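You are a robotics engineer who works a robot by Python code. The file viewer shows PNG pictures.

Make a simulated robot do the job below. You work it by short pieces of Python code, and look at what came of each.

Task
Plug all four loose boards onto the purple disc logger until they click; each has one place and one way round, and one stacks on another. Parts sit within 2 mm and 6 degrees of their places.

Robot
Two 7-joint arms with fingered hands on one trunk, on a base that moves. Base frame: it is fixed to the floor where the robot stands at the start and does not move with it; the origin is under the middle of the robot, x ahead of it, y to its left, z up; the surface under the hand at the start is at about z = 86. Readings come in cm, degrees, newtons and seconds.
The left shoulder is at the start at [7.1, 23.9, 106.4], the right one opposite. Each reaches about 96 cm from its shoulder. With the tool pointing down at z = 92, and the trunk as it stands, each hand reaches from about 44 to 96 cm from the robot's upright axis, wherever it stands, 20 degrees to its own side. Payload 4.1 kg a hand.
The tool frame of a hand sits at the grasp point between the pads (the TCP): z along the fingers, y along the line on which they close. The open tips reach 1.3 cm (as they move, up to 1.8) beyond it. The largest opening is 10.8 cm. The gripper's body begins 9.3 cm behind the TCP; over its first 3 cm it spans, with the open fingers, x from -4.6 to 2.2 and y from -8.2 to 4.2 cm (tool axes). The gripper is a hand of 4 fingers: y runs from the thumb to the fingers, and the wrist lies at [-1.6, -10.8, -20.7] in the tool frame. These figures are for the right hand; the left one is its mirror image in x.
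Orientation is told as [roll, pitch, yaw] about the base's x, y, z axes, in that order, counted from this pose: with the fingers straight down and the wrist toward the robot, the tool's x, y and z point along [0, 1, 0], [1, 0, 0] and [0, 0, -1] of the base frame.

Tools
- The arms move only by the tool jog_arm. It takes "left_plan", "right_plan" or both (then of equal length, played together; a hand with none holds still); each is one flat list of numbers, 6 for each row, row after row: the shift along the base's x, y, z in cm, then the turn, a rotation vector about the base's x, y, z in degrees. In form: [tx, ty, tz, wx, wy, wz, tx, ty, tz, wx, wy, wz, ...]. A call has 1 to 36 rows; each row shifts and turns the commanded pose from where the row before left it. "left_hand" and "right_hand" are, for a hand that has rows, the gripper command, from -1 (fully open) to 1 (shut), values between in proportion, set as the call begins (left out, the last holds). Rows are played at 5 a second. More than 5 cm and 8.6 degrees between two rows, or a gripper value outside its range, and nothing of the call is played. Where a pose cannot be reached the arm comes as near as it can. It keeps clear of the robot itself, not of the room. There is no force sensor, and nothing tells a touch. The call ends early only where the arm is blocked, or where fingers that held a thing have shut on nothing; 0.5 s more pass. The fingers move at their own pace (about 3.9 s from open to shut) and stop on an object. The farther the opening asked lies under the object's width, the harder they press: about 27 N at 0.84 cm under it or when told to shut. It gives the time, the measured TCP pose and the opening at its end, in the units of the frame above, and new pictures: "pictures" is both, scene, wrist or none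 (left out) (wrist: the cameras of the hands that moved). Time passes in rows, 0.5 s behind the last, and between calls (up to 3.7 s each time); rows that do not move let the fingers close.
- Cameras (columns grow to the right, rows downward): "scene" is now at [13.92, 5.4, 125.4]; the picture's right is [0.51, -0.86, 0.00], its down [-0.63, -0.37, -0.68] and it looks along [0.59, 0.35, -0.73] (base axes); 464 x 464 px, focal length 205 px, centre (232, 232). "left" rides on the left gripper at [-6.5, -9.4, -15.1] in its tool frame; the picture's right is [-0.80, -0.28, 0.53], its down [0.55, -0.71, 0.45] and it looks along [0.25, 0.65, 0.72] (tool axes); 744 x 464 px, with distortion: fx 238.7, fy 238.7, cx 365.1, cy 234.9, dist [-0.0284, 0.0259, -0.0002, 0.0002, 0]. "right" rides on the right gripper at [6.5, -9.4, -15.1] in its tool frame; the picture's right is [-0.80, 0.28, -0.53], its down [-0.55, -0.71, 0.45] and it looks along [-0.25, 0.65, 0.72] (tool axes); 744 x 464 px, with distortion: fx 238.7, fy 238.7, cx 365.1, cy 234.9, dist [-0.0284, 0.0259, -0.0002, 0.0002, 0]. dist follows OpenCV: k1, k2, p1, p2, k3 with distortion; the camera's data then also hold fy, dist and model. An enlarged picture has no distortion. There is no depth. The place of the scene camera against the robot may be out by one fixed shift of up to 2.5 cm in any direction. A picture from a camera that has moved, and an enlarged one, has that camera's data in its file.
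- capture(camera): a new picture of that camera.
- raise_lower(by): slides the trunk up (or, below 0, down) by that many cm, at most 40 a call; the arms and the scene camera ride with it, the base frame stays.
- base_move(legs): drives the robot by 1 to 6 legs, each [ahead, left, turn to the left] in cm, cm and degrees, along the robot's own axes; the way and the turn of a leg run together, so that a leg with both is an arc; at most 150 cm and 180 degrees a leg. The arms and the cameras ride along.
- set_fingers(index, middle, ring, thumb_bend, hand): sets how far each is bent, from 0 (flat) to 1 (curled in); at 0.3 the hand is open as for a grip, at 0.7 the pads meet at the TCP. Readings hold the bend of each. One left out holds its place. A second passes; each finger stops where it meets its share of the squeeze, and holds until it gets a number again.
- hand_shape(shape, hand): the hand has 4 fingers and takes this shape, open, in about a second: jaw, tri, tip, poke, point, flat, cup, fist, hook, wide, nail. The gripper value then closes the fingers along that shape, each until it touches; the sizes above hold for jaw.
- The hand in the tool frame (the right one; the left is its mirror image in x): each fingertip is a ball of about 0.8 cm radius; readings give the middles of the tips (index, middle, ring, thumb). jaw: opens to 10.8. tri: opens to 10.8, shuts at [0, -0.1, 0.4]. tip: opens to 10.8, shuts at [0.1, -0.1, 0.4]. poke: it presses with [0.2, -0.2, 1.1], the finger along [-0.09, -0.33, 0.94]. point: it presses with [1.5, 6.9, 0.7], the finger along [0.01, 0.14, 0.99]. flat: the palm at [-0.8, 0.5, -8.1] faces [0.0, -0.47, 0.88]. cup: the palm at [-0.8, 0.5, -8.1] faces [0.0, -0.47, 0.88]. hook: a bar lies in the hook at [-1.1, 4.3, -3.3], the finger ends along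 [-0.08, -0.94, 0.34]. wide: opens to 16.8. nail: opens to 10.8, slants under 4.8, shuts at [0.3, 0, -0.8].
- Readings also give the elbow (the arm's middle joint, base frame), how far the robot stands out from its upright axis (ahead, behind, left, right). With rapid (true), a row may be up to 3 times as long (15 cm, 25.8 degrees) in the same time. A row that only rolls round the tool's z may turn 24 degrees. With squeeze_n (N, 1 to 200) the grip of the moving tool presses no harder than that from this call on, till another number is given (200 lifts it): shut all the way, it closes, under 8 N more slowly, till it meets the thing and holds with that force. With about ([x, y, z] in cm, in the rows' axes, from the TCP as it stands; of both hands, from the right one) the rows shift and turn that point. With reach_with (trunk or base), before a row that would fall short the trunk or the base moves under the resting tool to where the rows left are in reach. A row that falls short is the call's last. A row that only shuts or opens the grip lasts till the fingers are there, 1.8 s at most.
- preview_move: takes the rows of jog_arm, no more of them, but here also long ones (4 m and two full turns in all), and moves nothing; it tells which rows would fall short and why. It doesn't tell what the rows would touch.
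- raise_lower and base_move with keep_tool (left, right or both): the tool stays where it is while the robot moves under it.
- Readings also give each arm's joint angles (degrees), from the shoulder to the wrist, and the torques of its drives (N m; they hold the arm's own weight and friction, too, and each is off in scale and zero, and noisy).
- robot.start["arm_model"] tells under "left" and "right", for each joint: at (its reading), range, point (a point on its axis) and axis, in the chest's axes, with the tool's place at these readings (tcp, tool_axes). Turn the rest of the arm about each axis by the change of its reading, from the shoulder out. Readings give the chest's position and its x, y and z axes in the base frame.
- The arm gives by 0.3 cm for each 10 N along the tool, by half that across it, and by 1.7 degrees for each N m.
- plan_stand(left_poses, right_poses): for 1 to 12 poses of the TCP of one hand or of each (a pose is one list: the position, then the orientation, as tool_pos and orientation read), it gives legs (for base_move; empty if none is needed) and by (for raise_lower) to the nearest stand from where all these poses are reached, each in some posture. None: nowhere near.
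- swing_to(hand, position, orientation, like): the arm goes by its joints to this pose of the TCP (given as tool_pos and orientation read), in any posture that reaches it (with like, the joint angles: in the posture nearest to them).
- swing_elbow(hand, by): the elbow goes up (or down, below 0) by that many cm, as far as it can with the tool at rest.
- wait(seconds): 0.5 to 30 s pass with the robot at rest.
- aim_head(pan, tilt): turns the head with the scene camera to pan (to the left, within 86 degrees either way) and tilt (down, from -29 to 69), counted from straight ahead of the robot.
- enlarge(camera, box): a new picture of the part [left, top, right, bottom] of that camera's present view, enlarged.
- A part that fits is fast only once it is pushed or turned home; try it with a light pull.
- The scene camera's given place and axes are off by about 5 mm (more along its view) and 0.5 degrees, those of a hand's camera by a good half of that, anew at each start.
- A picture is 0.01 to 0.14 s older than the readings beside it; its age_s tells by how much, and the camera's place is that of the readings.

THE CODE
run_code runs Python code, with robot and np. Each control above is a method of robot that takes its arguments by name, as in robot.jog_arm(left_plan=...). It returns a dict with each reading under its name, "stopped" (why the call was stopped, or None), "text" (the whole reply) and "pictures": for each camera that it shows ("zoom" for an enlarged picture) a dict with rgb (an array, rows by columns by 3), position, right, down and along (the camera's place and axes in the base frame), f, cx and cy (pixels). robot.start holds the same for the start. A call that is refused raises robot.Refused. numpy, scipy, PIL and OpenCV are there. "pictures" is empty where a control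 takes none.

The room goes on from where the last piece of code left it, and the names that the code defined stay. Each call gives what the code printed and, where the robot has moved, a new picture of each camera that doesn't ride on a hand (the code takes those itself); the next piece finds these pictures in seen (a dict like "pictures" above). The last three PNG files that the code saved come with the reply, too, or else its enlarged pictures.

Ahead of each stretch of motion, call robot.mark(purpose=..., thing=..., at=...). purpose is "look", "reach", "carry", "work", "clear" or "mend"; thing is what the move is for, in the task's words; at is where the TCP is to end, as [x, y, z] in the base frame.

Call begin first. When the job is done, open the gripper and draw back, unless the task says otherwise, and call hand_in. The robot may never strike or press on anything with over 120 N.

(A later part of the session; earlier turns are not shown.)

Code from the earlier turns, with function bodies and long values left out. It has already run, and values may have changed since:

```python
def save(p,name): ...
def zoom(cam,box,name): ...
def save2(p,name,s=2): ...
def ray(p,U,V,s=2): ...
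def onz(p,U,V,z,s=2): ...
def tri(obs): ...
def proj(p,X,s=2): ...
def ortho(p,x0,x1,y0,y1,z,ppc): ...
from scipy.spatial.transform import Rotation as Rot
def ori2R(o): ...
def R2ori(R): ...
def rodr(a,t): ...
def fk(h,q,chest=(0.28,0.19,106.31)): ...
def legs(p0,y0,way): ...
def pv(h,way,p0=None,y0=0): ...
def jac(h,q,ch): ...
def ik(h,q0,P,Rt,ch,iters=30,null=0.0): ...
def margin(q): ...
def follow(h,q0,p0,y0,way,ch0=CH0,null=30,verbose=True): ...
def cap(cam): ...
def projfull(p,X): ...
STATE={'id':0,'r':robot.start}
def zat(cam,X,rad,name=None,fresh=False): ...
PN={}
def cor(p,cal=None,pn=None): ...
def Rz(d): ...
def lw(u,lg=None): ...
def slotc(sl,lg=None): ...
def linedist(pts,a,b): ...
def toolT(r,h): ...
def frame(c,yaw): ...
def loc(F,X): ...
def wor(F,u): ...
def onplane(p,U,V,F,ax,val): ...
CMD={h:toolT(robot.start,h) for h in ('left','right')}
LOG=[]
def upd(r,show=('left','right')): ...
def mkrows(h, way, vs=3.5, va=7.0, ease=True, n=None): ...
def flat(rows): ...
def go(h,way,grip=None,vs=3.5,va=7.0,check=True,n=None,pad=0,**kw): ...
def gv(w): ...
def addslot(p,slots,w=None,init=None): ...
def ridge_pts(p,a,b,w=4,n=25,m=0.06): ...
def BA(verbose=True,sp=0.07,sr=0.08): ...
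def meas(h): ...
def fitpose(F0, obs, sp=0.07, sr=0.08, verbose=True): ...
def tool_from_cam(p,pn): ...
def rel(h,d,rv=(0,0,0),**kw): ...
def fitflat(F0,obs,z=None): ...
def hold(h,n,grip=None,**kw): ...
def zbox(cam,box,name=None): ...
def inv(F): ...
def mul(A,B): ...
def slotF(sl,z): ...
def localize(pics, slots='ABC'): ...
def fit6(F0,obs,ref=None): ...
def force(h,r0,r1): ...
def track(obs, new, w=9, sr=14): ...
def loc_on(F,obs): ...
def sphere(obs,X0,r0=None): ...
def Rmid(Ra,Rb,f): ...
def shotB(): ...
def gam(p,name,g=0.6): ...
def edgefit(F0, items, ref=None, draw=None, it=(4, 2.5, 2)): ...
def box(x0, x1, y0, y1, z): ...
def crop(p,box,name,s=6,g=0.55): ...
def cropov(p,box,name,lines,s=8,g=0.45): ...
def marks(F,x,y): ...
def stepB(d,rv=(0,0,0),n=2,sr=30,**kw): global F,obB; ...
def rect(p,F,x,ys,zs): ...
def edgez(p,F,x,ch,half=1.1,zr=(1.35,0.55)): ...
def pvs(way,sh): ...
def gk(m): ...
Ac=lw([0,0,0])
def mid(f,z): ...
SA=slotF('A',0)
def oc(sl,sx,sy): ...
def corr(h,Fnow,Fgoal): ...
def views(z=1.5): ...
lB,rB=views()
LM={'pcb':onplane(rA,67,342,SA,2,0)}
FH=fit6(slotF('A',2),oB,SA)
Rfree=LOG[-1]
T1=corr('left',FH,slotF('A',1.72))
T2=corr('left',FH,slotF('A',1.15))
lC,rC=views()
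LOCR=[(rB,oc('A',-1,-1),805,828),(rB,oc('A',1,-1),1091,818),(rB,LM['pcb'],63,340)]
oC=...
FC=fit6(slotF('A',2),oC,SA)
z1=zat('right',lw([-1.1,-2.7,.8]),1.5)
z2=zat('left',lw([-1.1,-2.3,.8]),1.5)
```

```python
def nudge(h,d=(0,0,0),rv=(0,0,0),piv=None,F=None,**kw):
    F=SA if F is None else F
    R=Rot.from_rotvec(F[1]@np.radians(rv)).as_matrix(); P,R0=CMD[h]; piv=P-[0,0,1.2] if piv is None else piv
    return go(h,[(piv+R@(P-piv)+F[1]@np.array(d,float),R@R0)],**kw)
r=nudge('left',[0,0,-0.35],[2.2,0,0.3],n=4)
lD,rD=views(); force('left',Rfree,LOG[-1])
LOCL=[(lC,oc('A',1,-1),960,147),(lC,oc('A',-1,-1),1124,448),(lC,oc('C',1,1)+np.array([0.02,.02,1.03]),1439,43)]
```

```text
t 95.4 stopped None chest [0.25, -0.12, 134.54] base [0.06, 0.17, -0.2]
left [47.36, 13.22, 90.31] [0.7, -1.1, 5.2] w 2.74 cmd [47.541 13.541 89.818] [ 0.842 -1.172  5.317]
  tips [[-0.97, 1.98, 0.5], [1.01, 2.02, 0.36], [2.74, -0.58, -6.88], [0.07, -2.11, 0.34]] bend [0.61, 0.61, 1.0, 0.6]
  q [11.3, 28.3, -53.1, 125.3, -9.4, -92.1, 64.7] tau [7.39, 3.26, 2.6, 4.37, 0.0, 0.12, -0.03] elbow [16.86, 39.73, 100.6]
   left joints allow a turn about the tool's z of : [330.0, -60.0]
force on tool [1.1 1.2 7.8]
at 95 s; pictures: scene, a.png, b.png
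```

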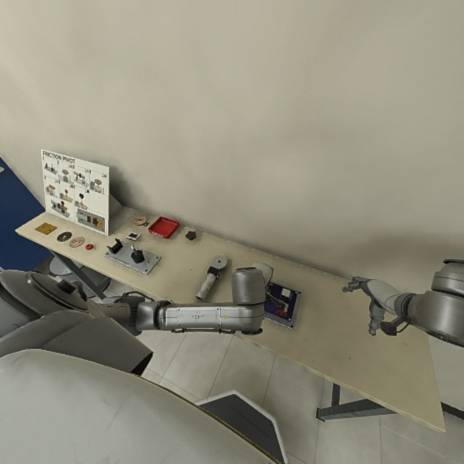

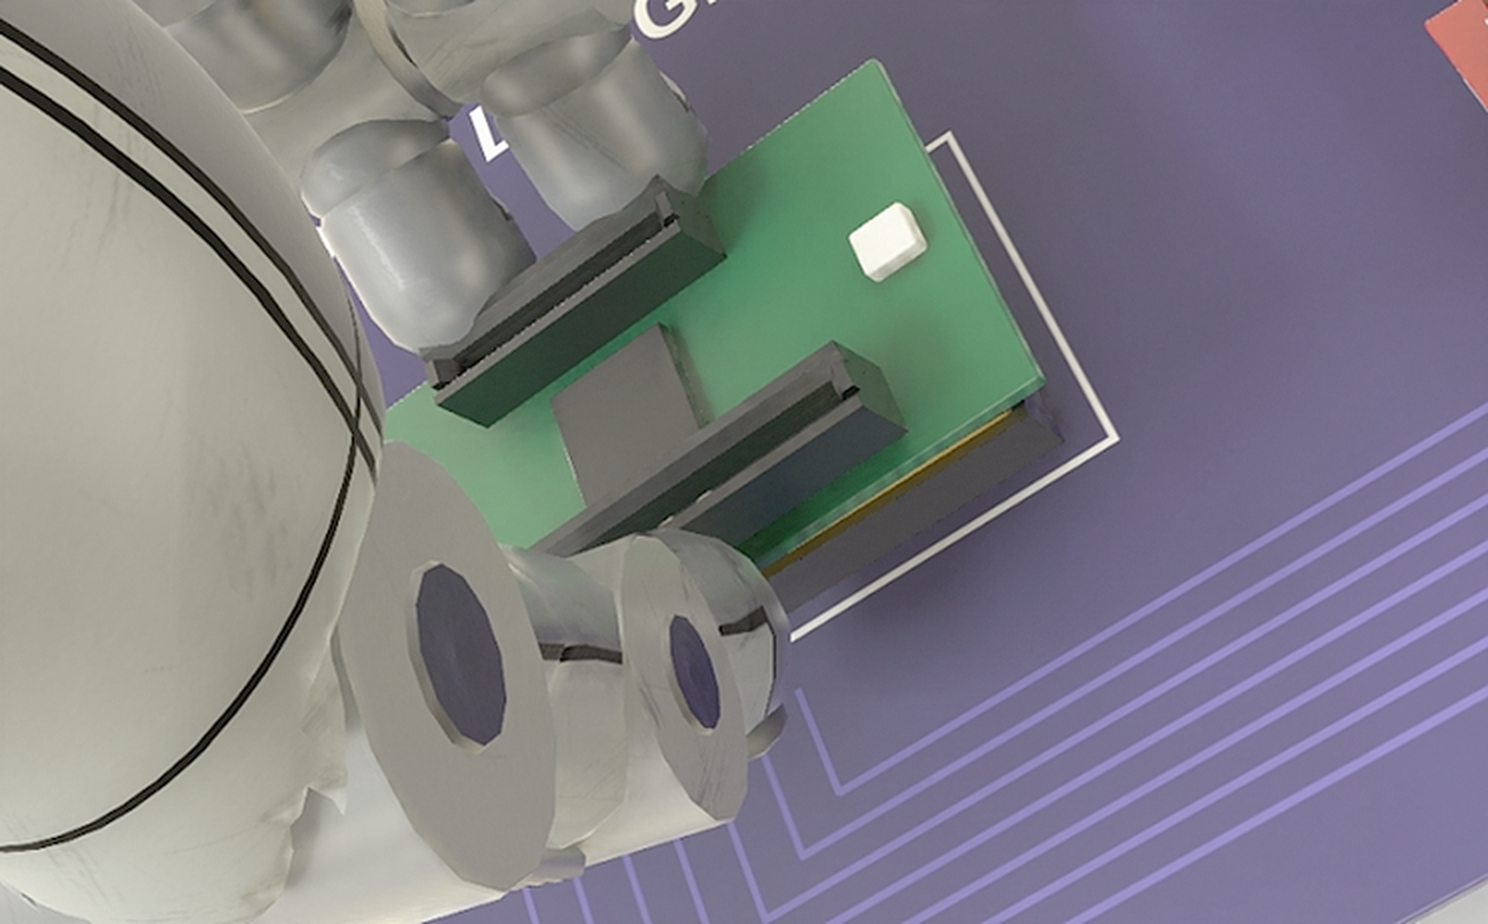

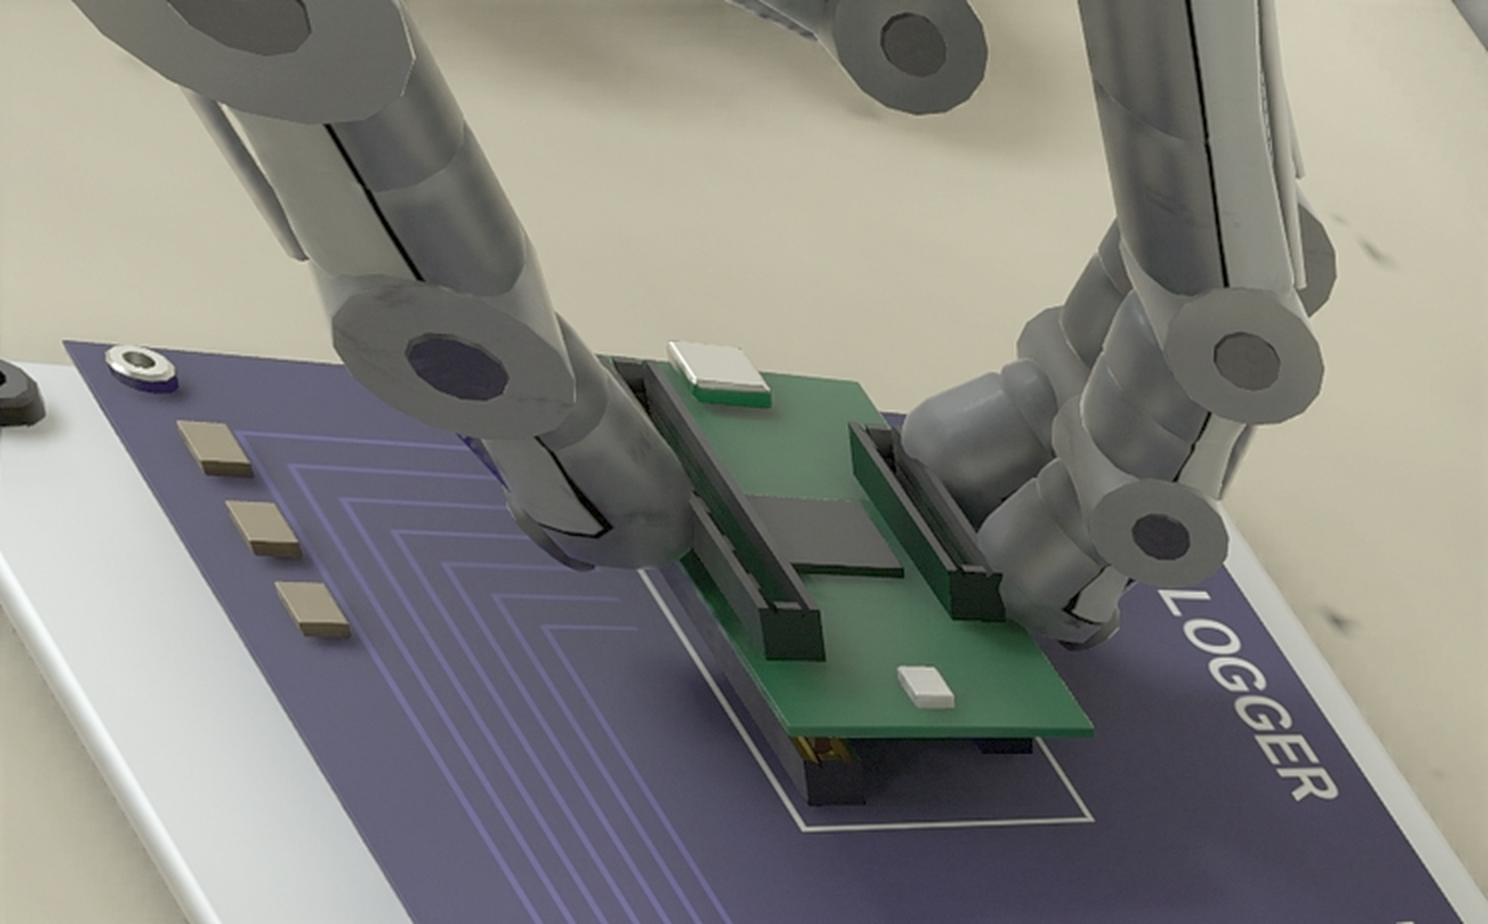

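```python
def remeas(l,rr,o0,F0=None,sr=24):
    global LOCL
    loc_on(SA,track(LOCR,{'right':rr},w=14)); LOCL=track(LOCL,{'left':l},w=12,sr=sr+10); loc_on(SA,LOCL)
    o=track(o0,{'left':l,'right':rr},sr=sr); return o,fit6(slotF('A',1.5) if F0 is None else F0,o,SA)
oD,FD=remeas(lD,rD,oC)
print(loc(FD,wor(tool_from_cam(lD,PN),STATE['r']['left_fingertips'])))
```

```text
('right', 53) [ 0.037  0.126 -0.027 -0.037 -0.012 -0.011] [-0.3 -0.1  0.7  0.6 -0.2 -0.2]
('left', 53) [-0.006  0.005 -0.113 -0.009 -0.019  0.021] [-1.2  1.  -0.5 -1.   1.4  0.1]
px [-2.3 -0.2 -2.2  1.4  1.  -0.2 -0.   0.6  1.6 -0.1  0.1  1.1  0.8  0.4
  2.3 -2.3 -0.1 -1.7 -0.2  0.4  1.1 -1.8  0.  -0.2 -0.4  0.3  0.3  2.2
  0.2 -1.2]
in ref [ 0.014 -0.04   1.39 ] [-3.223  0.311 -0.588]
[[ 2.038 -0.948  0.246]
 [ 2.102  1.017  0.523]
 [-0.684  2.289  7.789]
 [-2.04   0.145  0.362]]
at 95 s; pictures: none, as the robot has not moved
```

```python
z1=zat('right',lw([-1.1,-2.7,.8]),1.5); gam(z1,'a.png',.45)
z2=zat('right',lw([1.6,-0.5,1.8]),1.8); gam(z2,'b.png',.5)
print(proj(cor(z1),wor(FD,[[-1.1,-2.6,-.9],[-1.1,-2.6,-.8]])),proj(cor(z1),wor(SA,[[-1.1,-2.8,.7],[-1.1,-2.7,.7],[-1.1,-2.65,.7]])))
```

```text
[[777.602 541.874]
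 [775.177 522.918]] [[794.732 553.185]
 [783.829 536.029]
 [778.38  527.456]]
at 95 s; pictures: a.png, b.png
```

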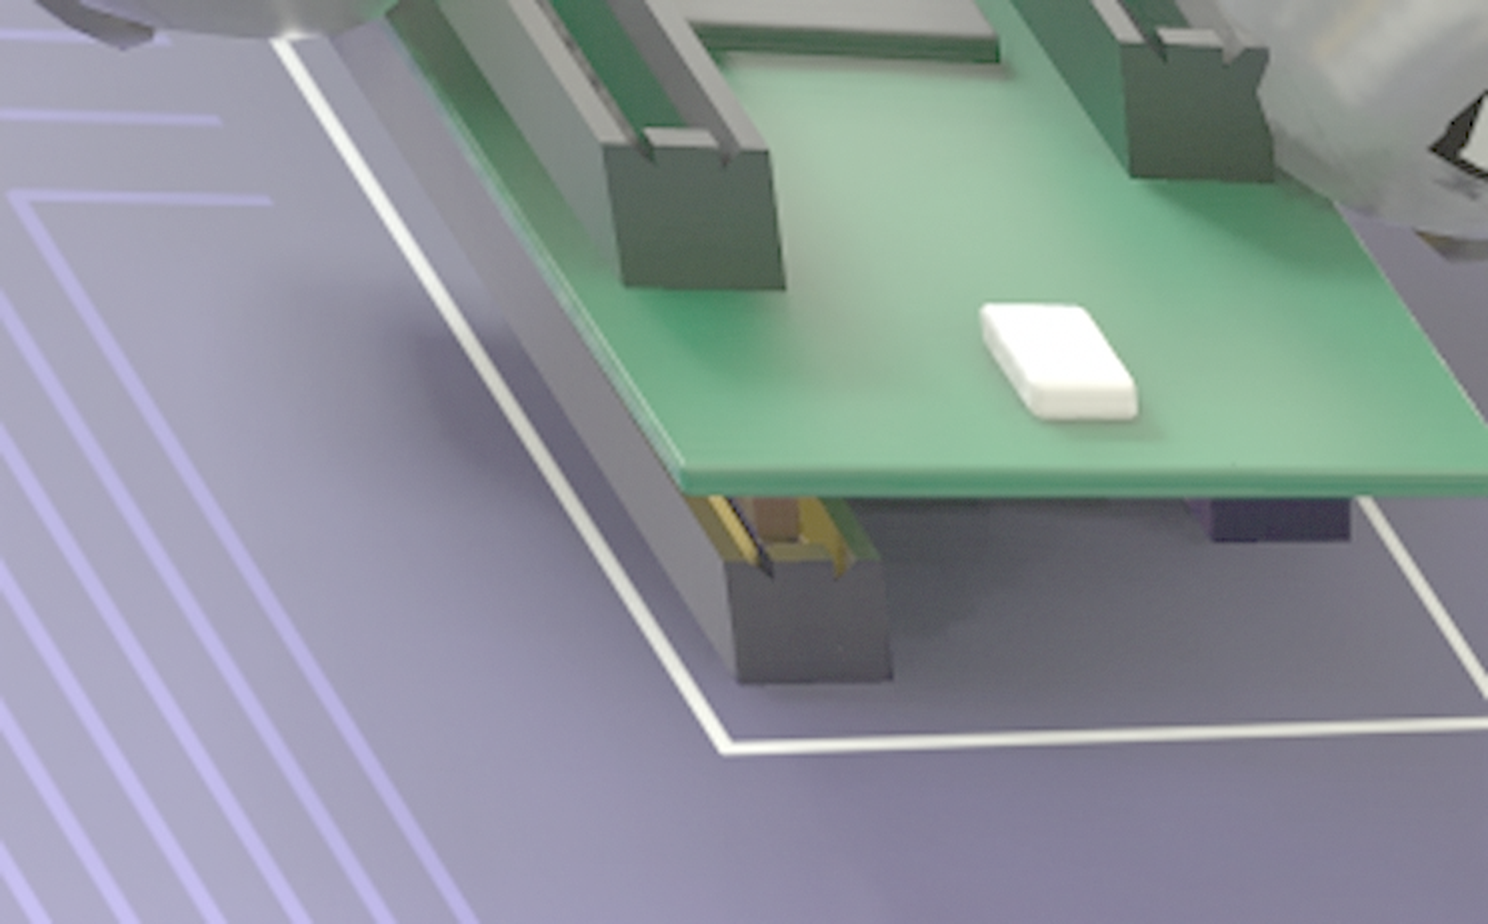

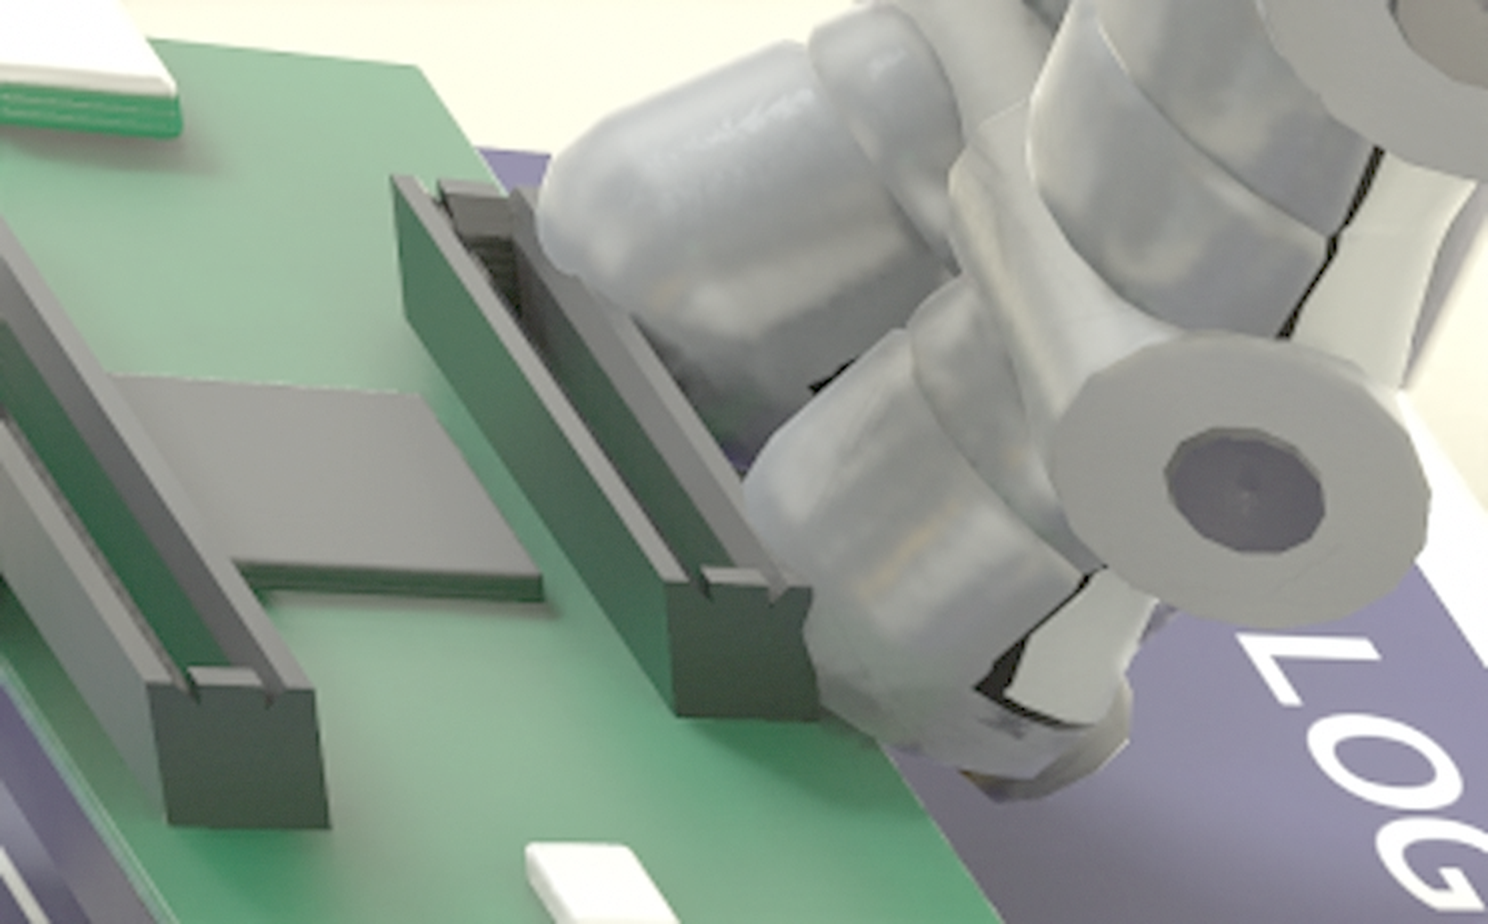

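```python
r=nudge('left',[0,0.13,-0.15],[0,0,0.2],n=3)
lE,rE=views(); force('left',Rfree,LOG[-1])
oE,FE=remeas(lE,rE,oD,sr=34)
```

```text
t 96.5 stopped None chest [0.22, -0.12, 134.54] base [0.06, 0.17, -0.2]
left [47.3, 13.27, 90.4] [0.7, -1.3, 5.2] w 2.73 cmd [47.526 13.67  89.668] [ 0.842 -1.172  5.517]
  tips [[-0.95, 2.0, 0.27], [1.01, 2.02, 0.36], [2.74, -0.58, -6.88], [0.07, -2.11, 0.34]] bend [0.62, 0.61, 1.0, 0.6]
  q [11.3, 28.3, -53.1, 125.2, -9.4, -91.9, 64.7] tau [6.46, 3.3, 2.2, 3.35, 0.29, -0.02, -0.04] elbow [16.86, 39.73, 100.6]
   left joints allow a turn about the tool's z of : [330.0, -60.0]
force on tool [ 0.6  1.1 10.4]
('right', 54) [ 0.036  0.127 -0.032 -0.036 -0.016 -0.006] [-0.3  0.   0.6  0.6 -0.2 -0.3]
('left', 54) [ 0.08   0.157 -0.093 -0.025  0.002  0.043] [-1.   0.6 -0.4 -1.1  1.3  0.8]
px [-0.9 -0.8 -2.9  1.6  0.8  0.2 -0.   1.2  1.4 -1.2 -0.1  0.8  0.6  0.8
  2.1 -2.5  0.2 -0.9  0.1  0.4  0.3 -1.8  0.2  0.1 -0.9 -0.6  0.5  2.2
  0.1 -0.7]
in ref [ 0.009 -0.029  1.371] [-3.906  0.127 -0.506]
at 97 s; pictures: scene, a.png, b.png
```

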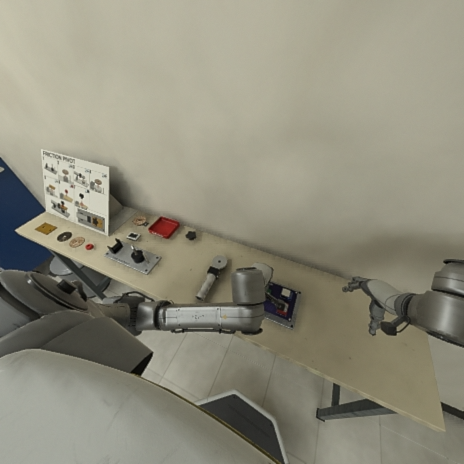

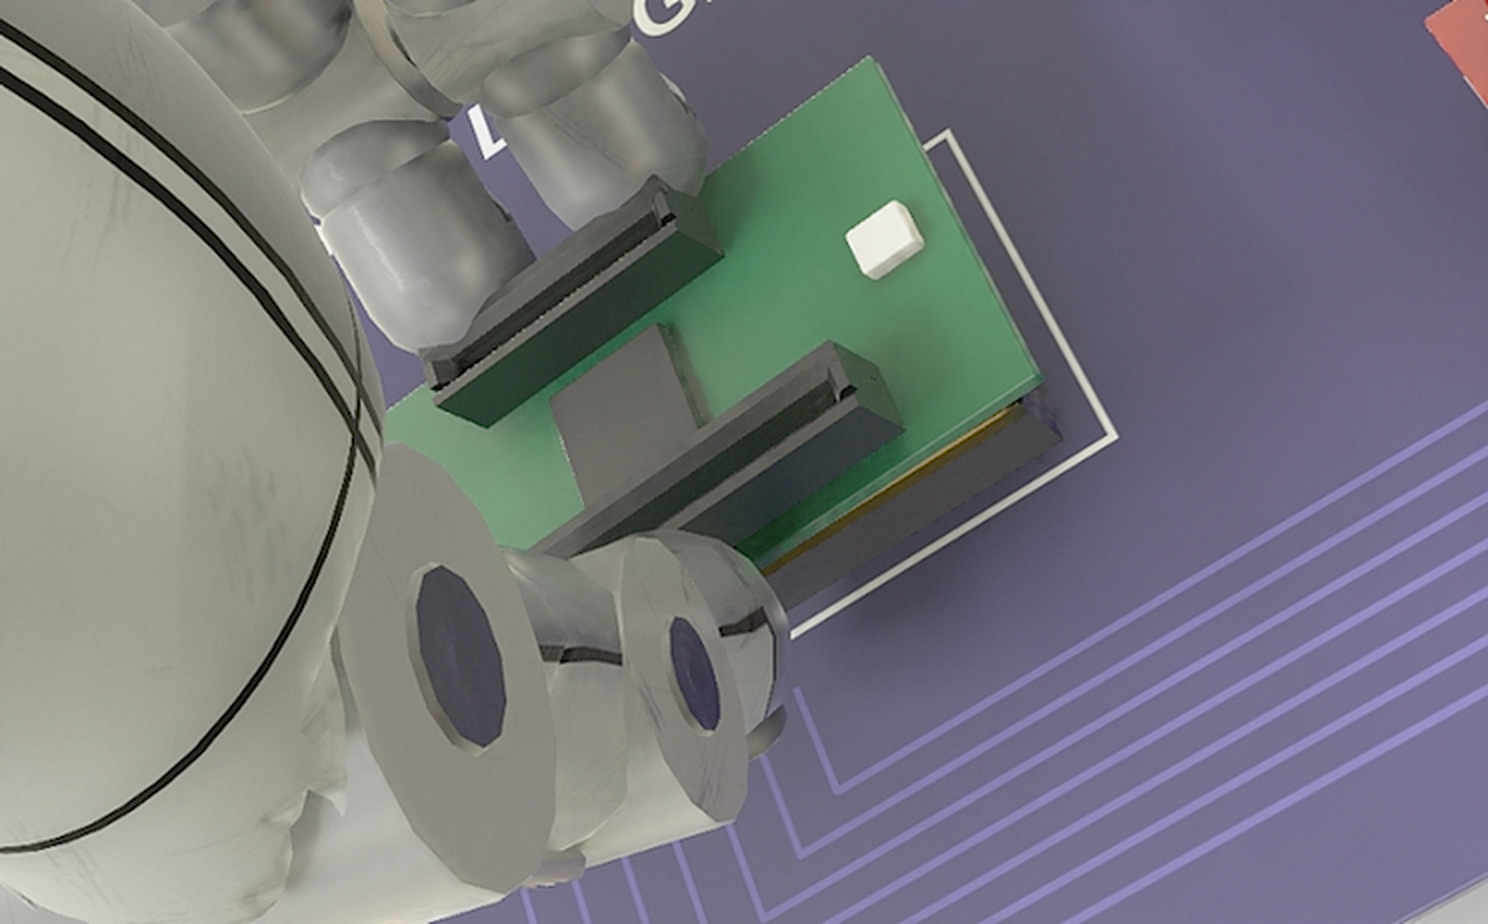

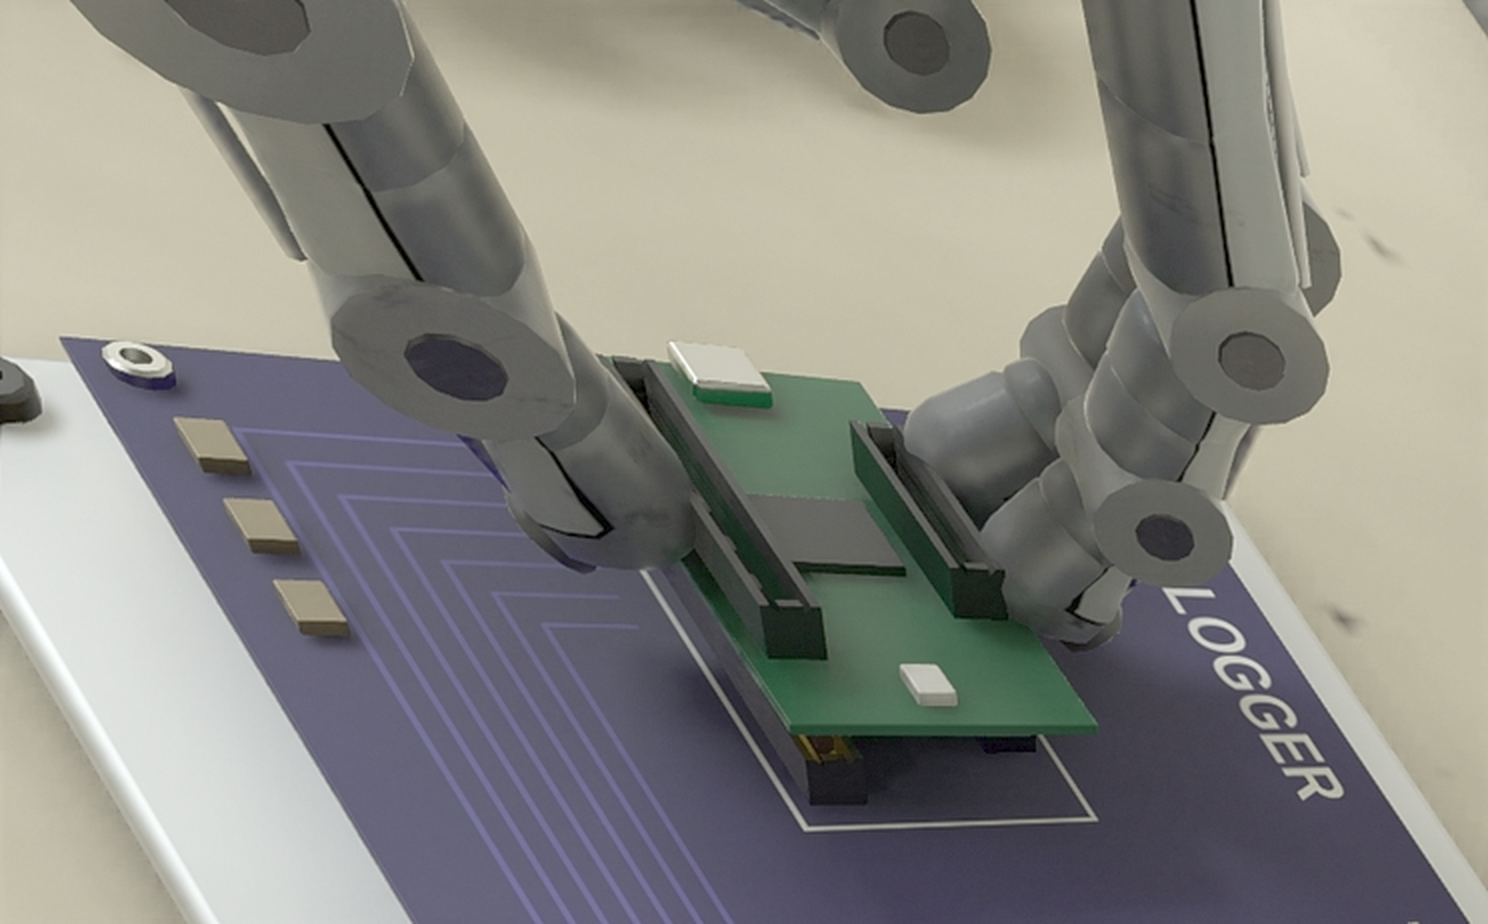

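```python
r=nudge('left',[0,0.15,0.35],[0,0,0],n=3)
lF,rF=views(); force('left',Rfree,LOG[-1])
oF,FF=remeas(lF,rF,oE,sr=24)
print('tips',loc(SA,wor(FF,[[-1.1,-2.6,-.9],[-1.1,2.6,-.9],[1.1,-1.8,-.9],[1.1,1.8,-.9]])))
```

```text
t 97.6 stopped None chest [0.27, -0.16, 134.53] base [0.06, 0.17, -0.2]
left [47.26, 13.4, 90.2] [0.7, -1.2, 5.2] w 2.84 cmd [47.509 13.819 90.018] [ 0.842 -1.172  5.517]
  tips [[-0.92, 1.91, 0.42], [1.01, 2.02, 0.36], [2.74, -0.58, -6.88], [0.07, -2.11, 0.34]] bend [0.61, 0.61, 1.0, 0.6]
  q [11.2, 28.5, -52.9, 125.4, -9.2, -91.8, 64.6] tau [7.86, 4.94, 3.99, 4.5, -0.93, -0.12, -0.1] elbow [16.46, 39.42, 100.86]
   left joints allow a turn about the tool's z of : [330.0, -60.0]
force on tool [-0.3 -1.5  5.2]
('right', 55) [ 0.144  0.157 -0.037 -0.022  0.001 -0.042] [ 0.3 -0.3  1.   0.5 -0.9  0.1]
('left', 55) [ 0.029 -0.005 -0.051  0.007 -0.011  0.021] [-1.1  0.5 -0.1 -1.   1.   0.6]
px [-0.2 -0.9 -2.8  1.6 -0.1  1.1 -1.1 -0.5  2.  -0.2  0.9  0.5  1.1  0.8
  2.  -1.7  1.2 -1.7 -0.1 -0.3  0.1 -1.7  0.5 -0.1 -0.5 -0.4  0.3  2.2
 -0.  -0.3]
in ref [ 0.    -0.004  1.37 ] [-5.623  0.435 -0.461]
tips [[-1.126 -2.671  0.738]
 [-1.088  2.504  0.228]
 [ 1.079 -1.892  0.643]
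 [ 1.106  1.69   0.29 ]]
at 98 s; pictures: scene, a.png, b.png
```

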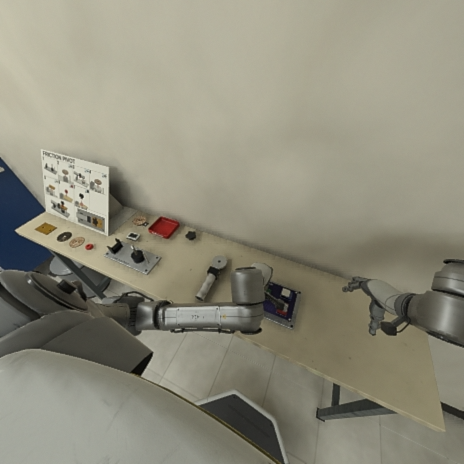

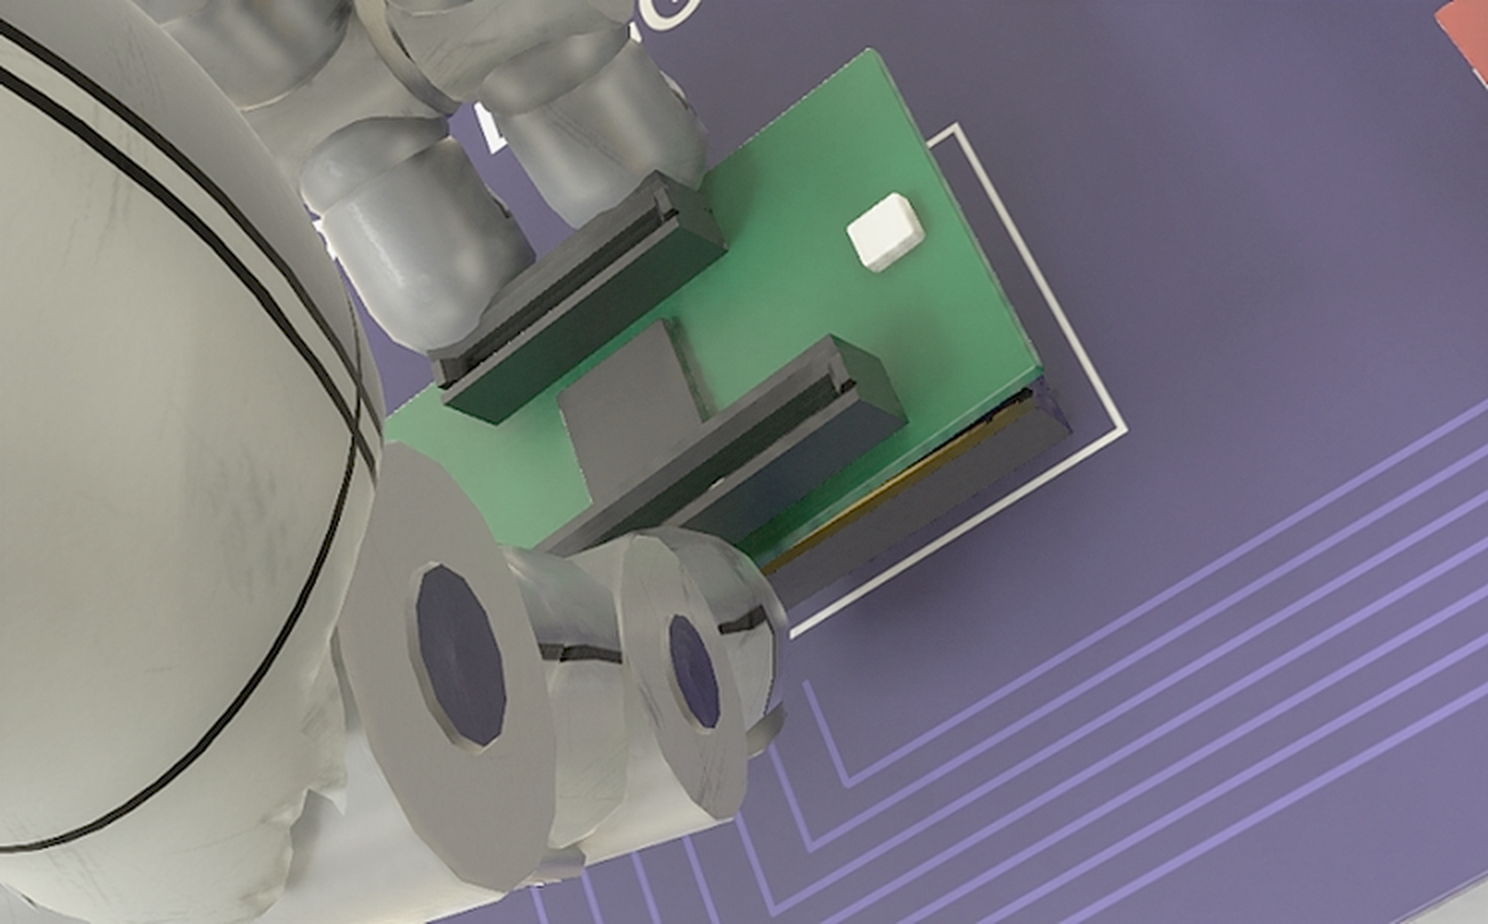

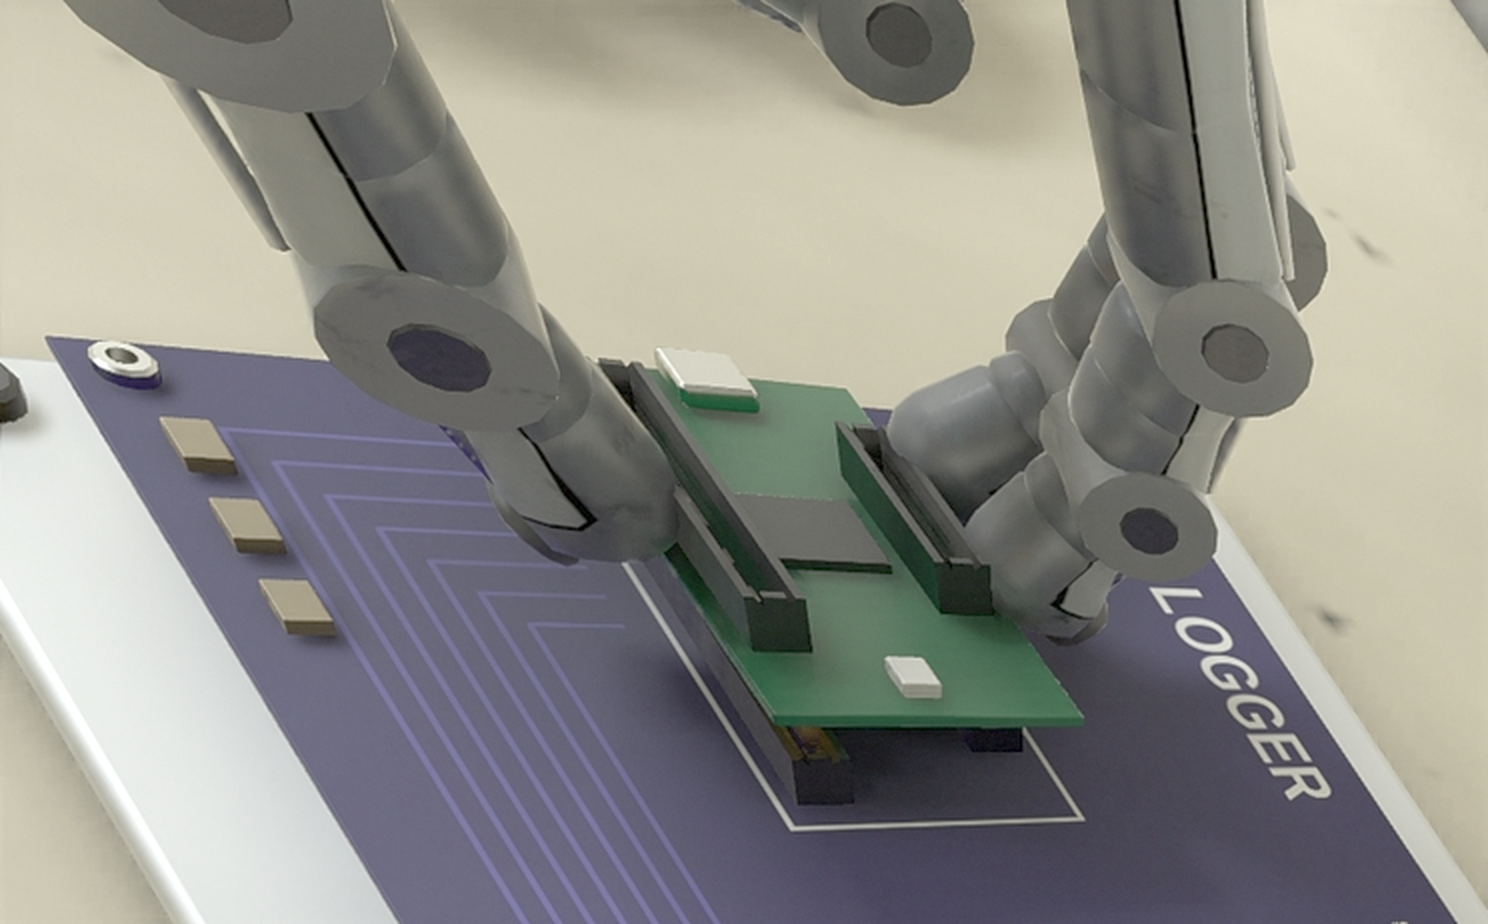

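```python
r=nudge('left',[0,-0.04,-0.8],[0,0,0],n=5)
lH,rH=views(); force('left',Rfree,LOG[-1])
oH2,FH2=remeas(lH,rH,oF,sr=44)
def btips(F): print('tips',loc(SA,wor(F,[[-1.1,-2.6,-.9],[-1.1,2.6,-.9],[1.1,-1.8,-.9],[1.1,1.8,-.9]])))
btips(FH2)
```

```text
t 99.1 stopped None chest [0.26, -0.09, 134.38] base [0.06, 0.17, -0.2]
left [47.36, 13.31, 90.08] [0.6, -1.5, 5.2] w 2.87 cmd [47.513 13.779 89.218] [ 0.842 -1.172  5.517]
  tips [[-0.98, 2.07, 0.37], [1.01, 2.01, 0.26], [2.74, -0.58, -6.88], [0.07, -2.11, 0.34]] bend [0.6, 0.62, 1.0, 0.59]
  q [10.9, 28.4, -53.0, 124.9, -9.6, -91.2, 64.7] tau [4.26, 4.6, 1.24, 1.51, 0.9, -0.73, -0.17] elbow [16.56, 39.67, 100.61]
   left joints allow a turn about the tool's z of : [330.0, -60.0]
force on tool [ 1.7 -0.6 14.8]
('right', 56) [ 0.139  0.161 -0.043 -0.02  -0.002 -0.049] [ 0.4 -0.4  1.   0.5 -0.9  0.2]
('left', 56) [-0.007  0.114 -0.065  0.068 -0.039  0.151] [-2.3 -1.4 -1.  -2.3  2.8  3.5]
px [  1.9  -2.1  -2.    0.4   2.    0.3 -20.3   8.2   4.6  -1.4   3.7  -1.1
   1.   -1.3   3.4  -2.7  -0.9  -2.   -1.6   1.5   2.1   1.7  -0.9  -0.1
  -1.5  -0.   -0.1   3.9   2.1   2.6]
in ref [-0.034 -0.034  1.301] [-4.779 -0.498 -0.859]
tips [[-1.168 -2.683  0.611]
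 [-1.087  2.498  0.178]
 [ 1.044 -1.919  0.563]
 [ 1.101  1.668  0.263]]
at 99 s; pictures: scene, a.png, b.png
```

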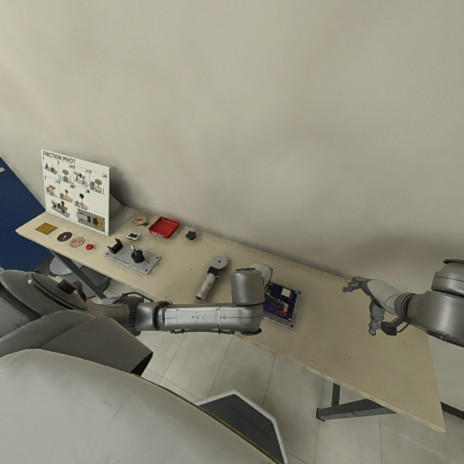

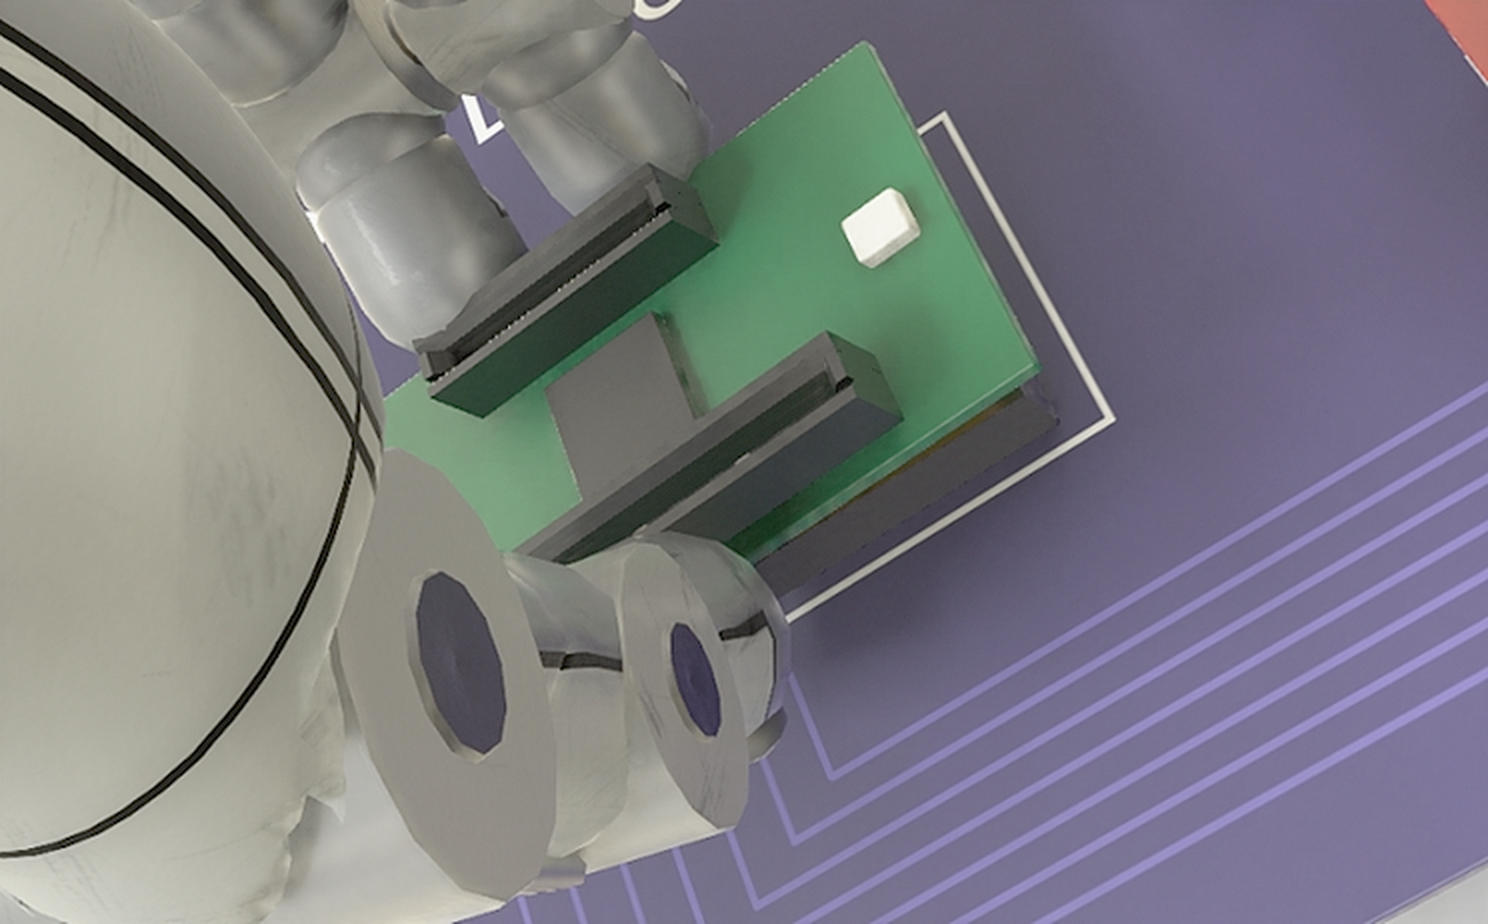

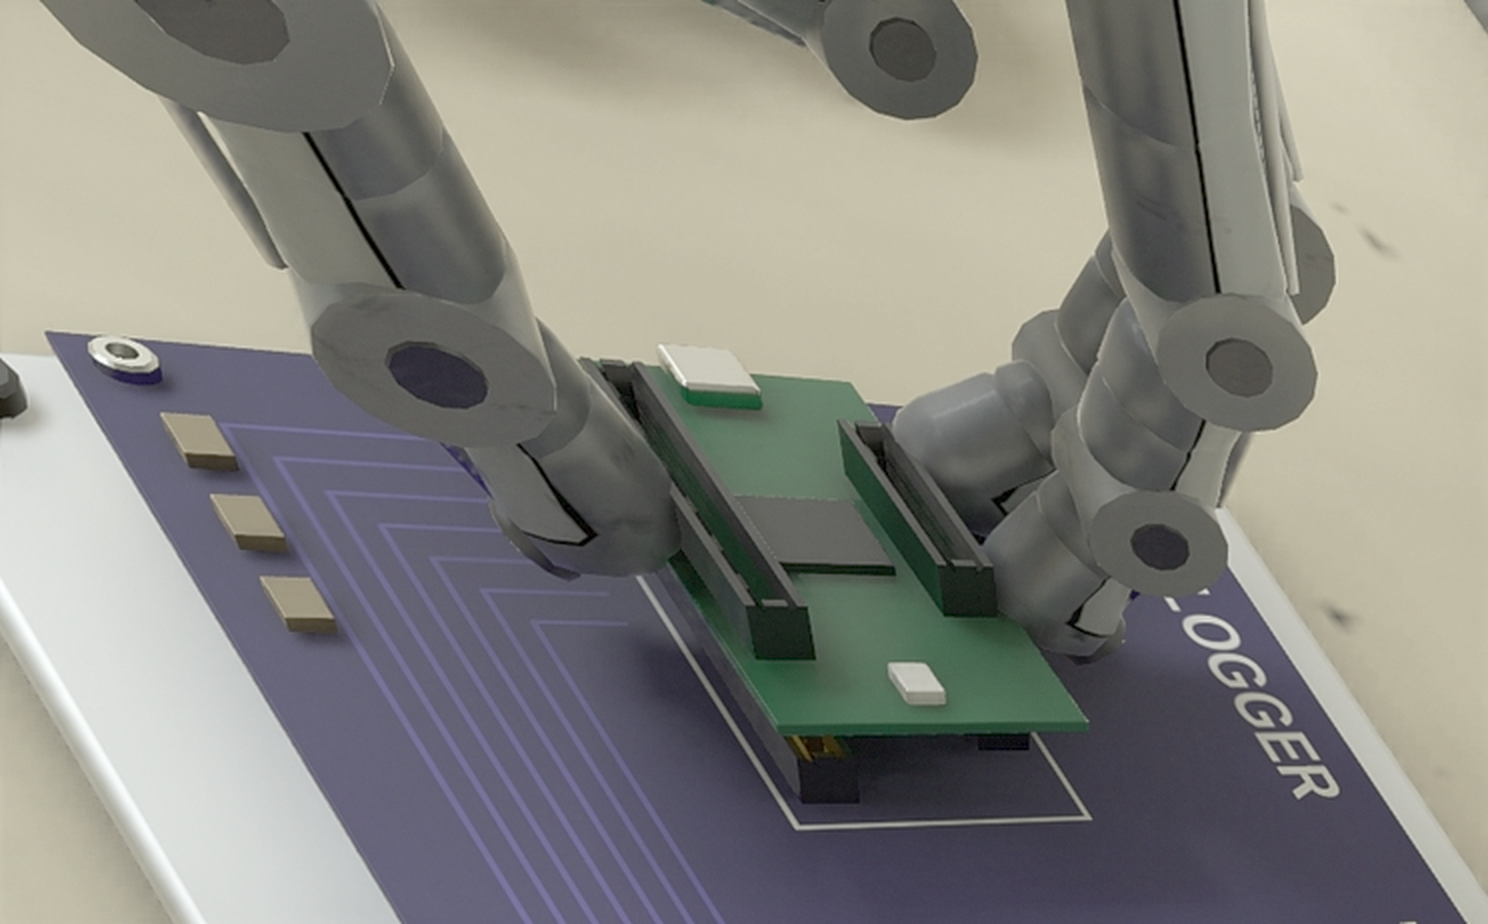

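```python
LOCL=[(lH,oc('A',1,-1),944,116),(lH,oc('A',-1,-1),1110,418)]
lW=zat('left',lw([0,-5,0]),7.5); gam(lW,'c.png')
loc_on(SA,LOCL)
oH2=[o for i,o in enumerate(oH2) if i!=3]; FH2=fit6(FH2,oH2,SA); btips(FH2)
print(proj(cor(lW),wor(SA,[oc('B',-1,1),oc('B',-1,-1),oc('C',-1,1),oc('C',-1,-1)])))
z1=zat('right',lw([-1.1,-2.7,.8]),1.5); gam(z1,'a.png',.45)
z2=zat('right',lw([1.6,-0.5,1.8]),1.8); gam(z2,'b.png',.5)
print(proj(cor(z1),wor(FH2,[[-1.1,-2.6,-.9],[-1.1,-2.6,-.8]])),proj(cor(z1),wor(SA,[[-1.1,-2.8,.7],[-1.1,-2.7,.7],[-1.1,-2.65,.7]])))
print(loc(FH2,wor(tool_from_cam(lH,PN),STATE['r']['left_fingertips'])))
```

```text
('left', 56) [-0.038  0.084 -0.067 -0.016 -0.012  0.001] [-0.4 -0.4  0.3  0.4]
px [-0.6 -0.6 -2.8  1.7 -0.   1.6  1.7 -0.4  1.4  0.1  0.6  0.3  2.5 -1.5
  1.3 -1.6 -0.7 -0.6  0.1 -2.5  0.6 -0.3 -0.2 -0.6  0.2  1.9  0.8 -0.2]
in ref [-0.023 -0.004  1.302] [-4.519 -0.877 -0.557]
tips [[-1.138 -2.656  0.593]
 [-1.081  2.527  0.183]
 [ 1.07  -1.88   0.564]
 [ 1.109  1.708  0.28 ]]
[[ 754.031  342.549]
 [ 946.381  214.448]
 [1001.274  630.284]
 [1216.938  509.127]]
[[741.648 537.943]
 [738.479 518.745]] [[765.393 543.143]
 [754.551 526.077]
 [749.133 517.548]]
[[ 2.146 -0.886  0.128]
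 [ 2.115  1.087  0.415]
 [-0.524  2.214  7.657]
 [-2.018  0.223  0.214]]
at 99 s; pictures: c.png, a.png, b.png
```

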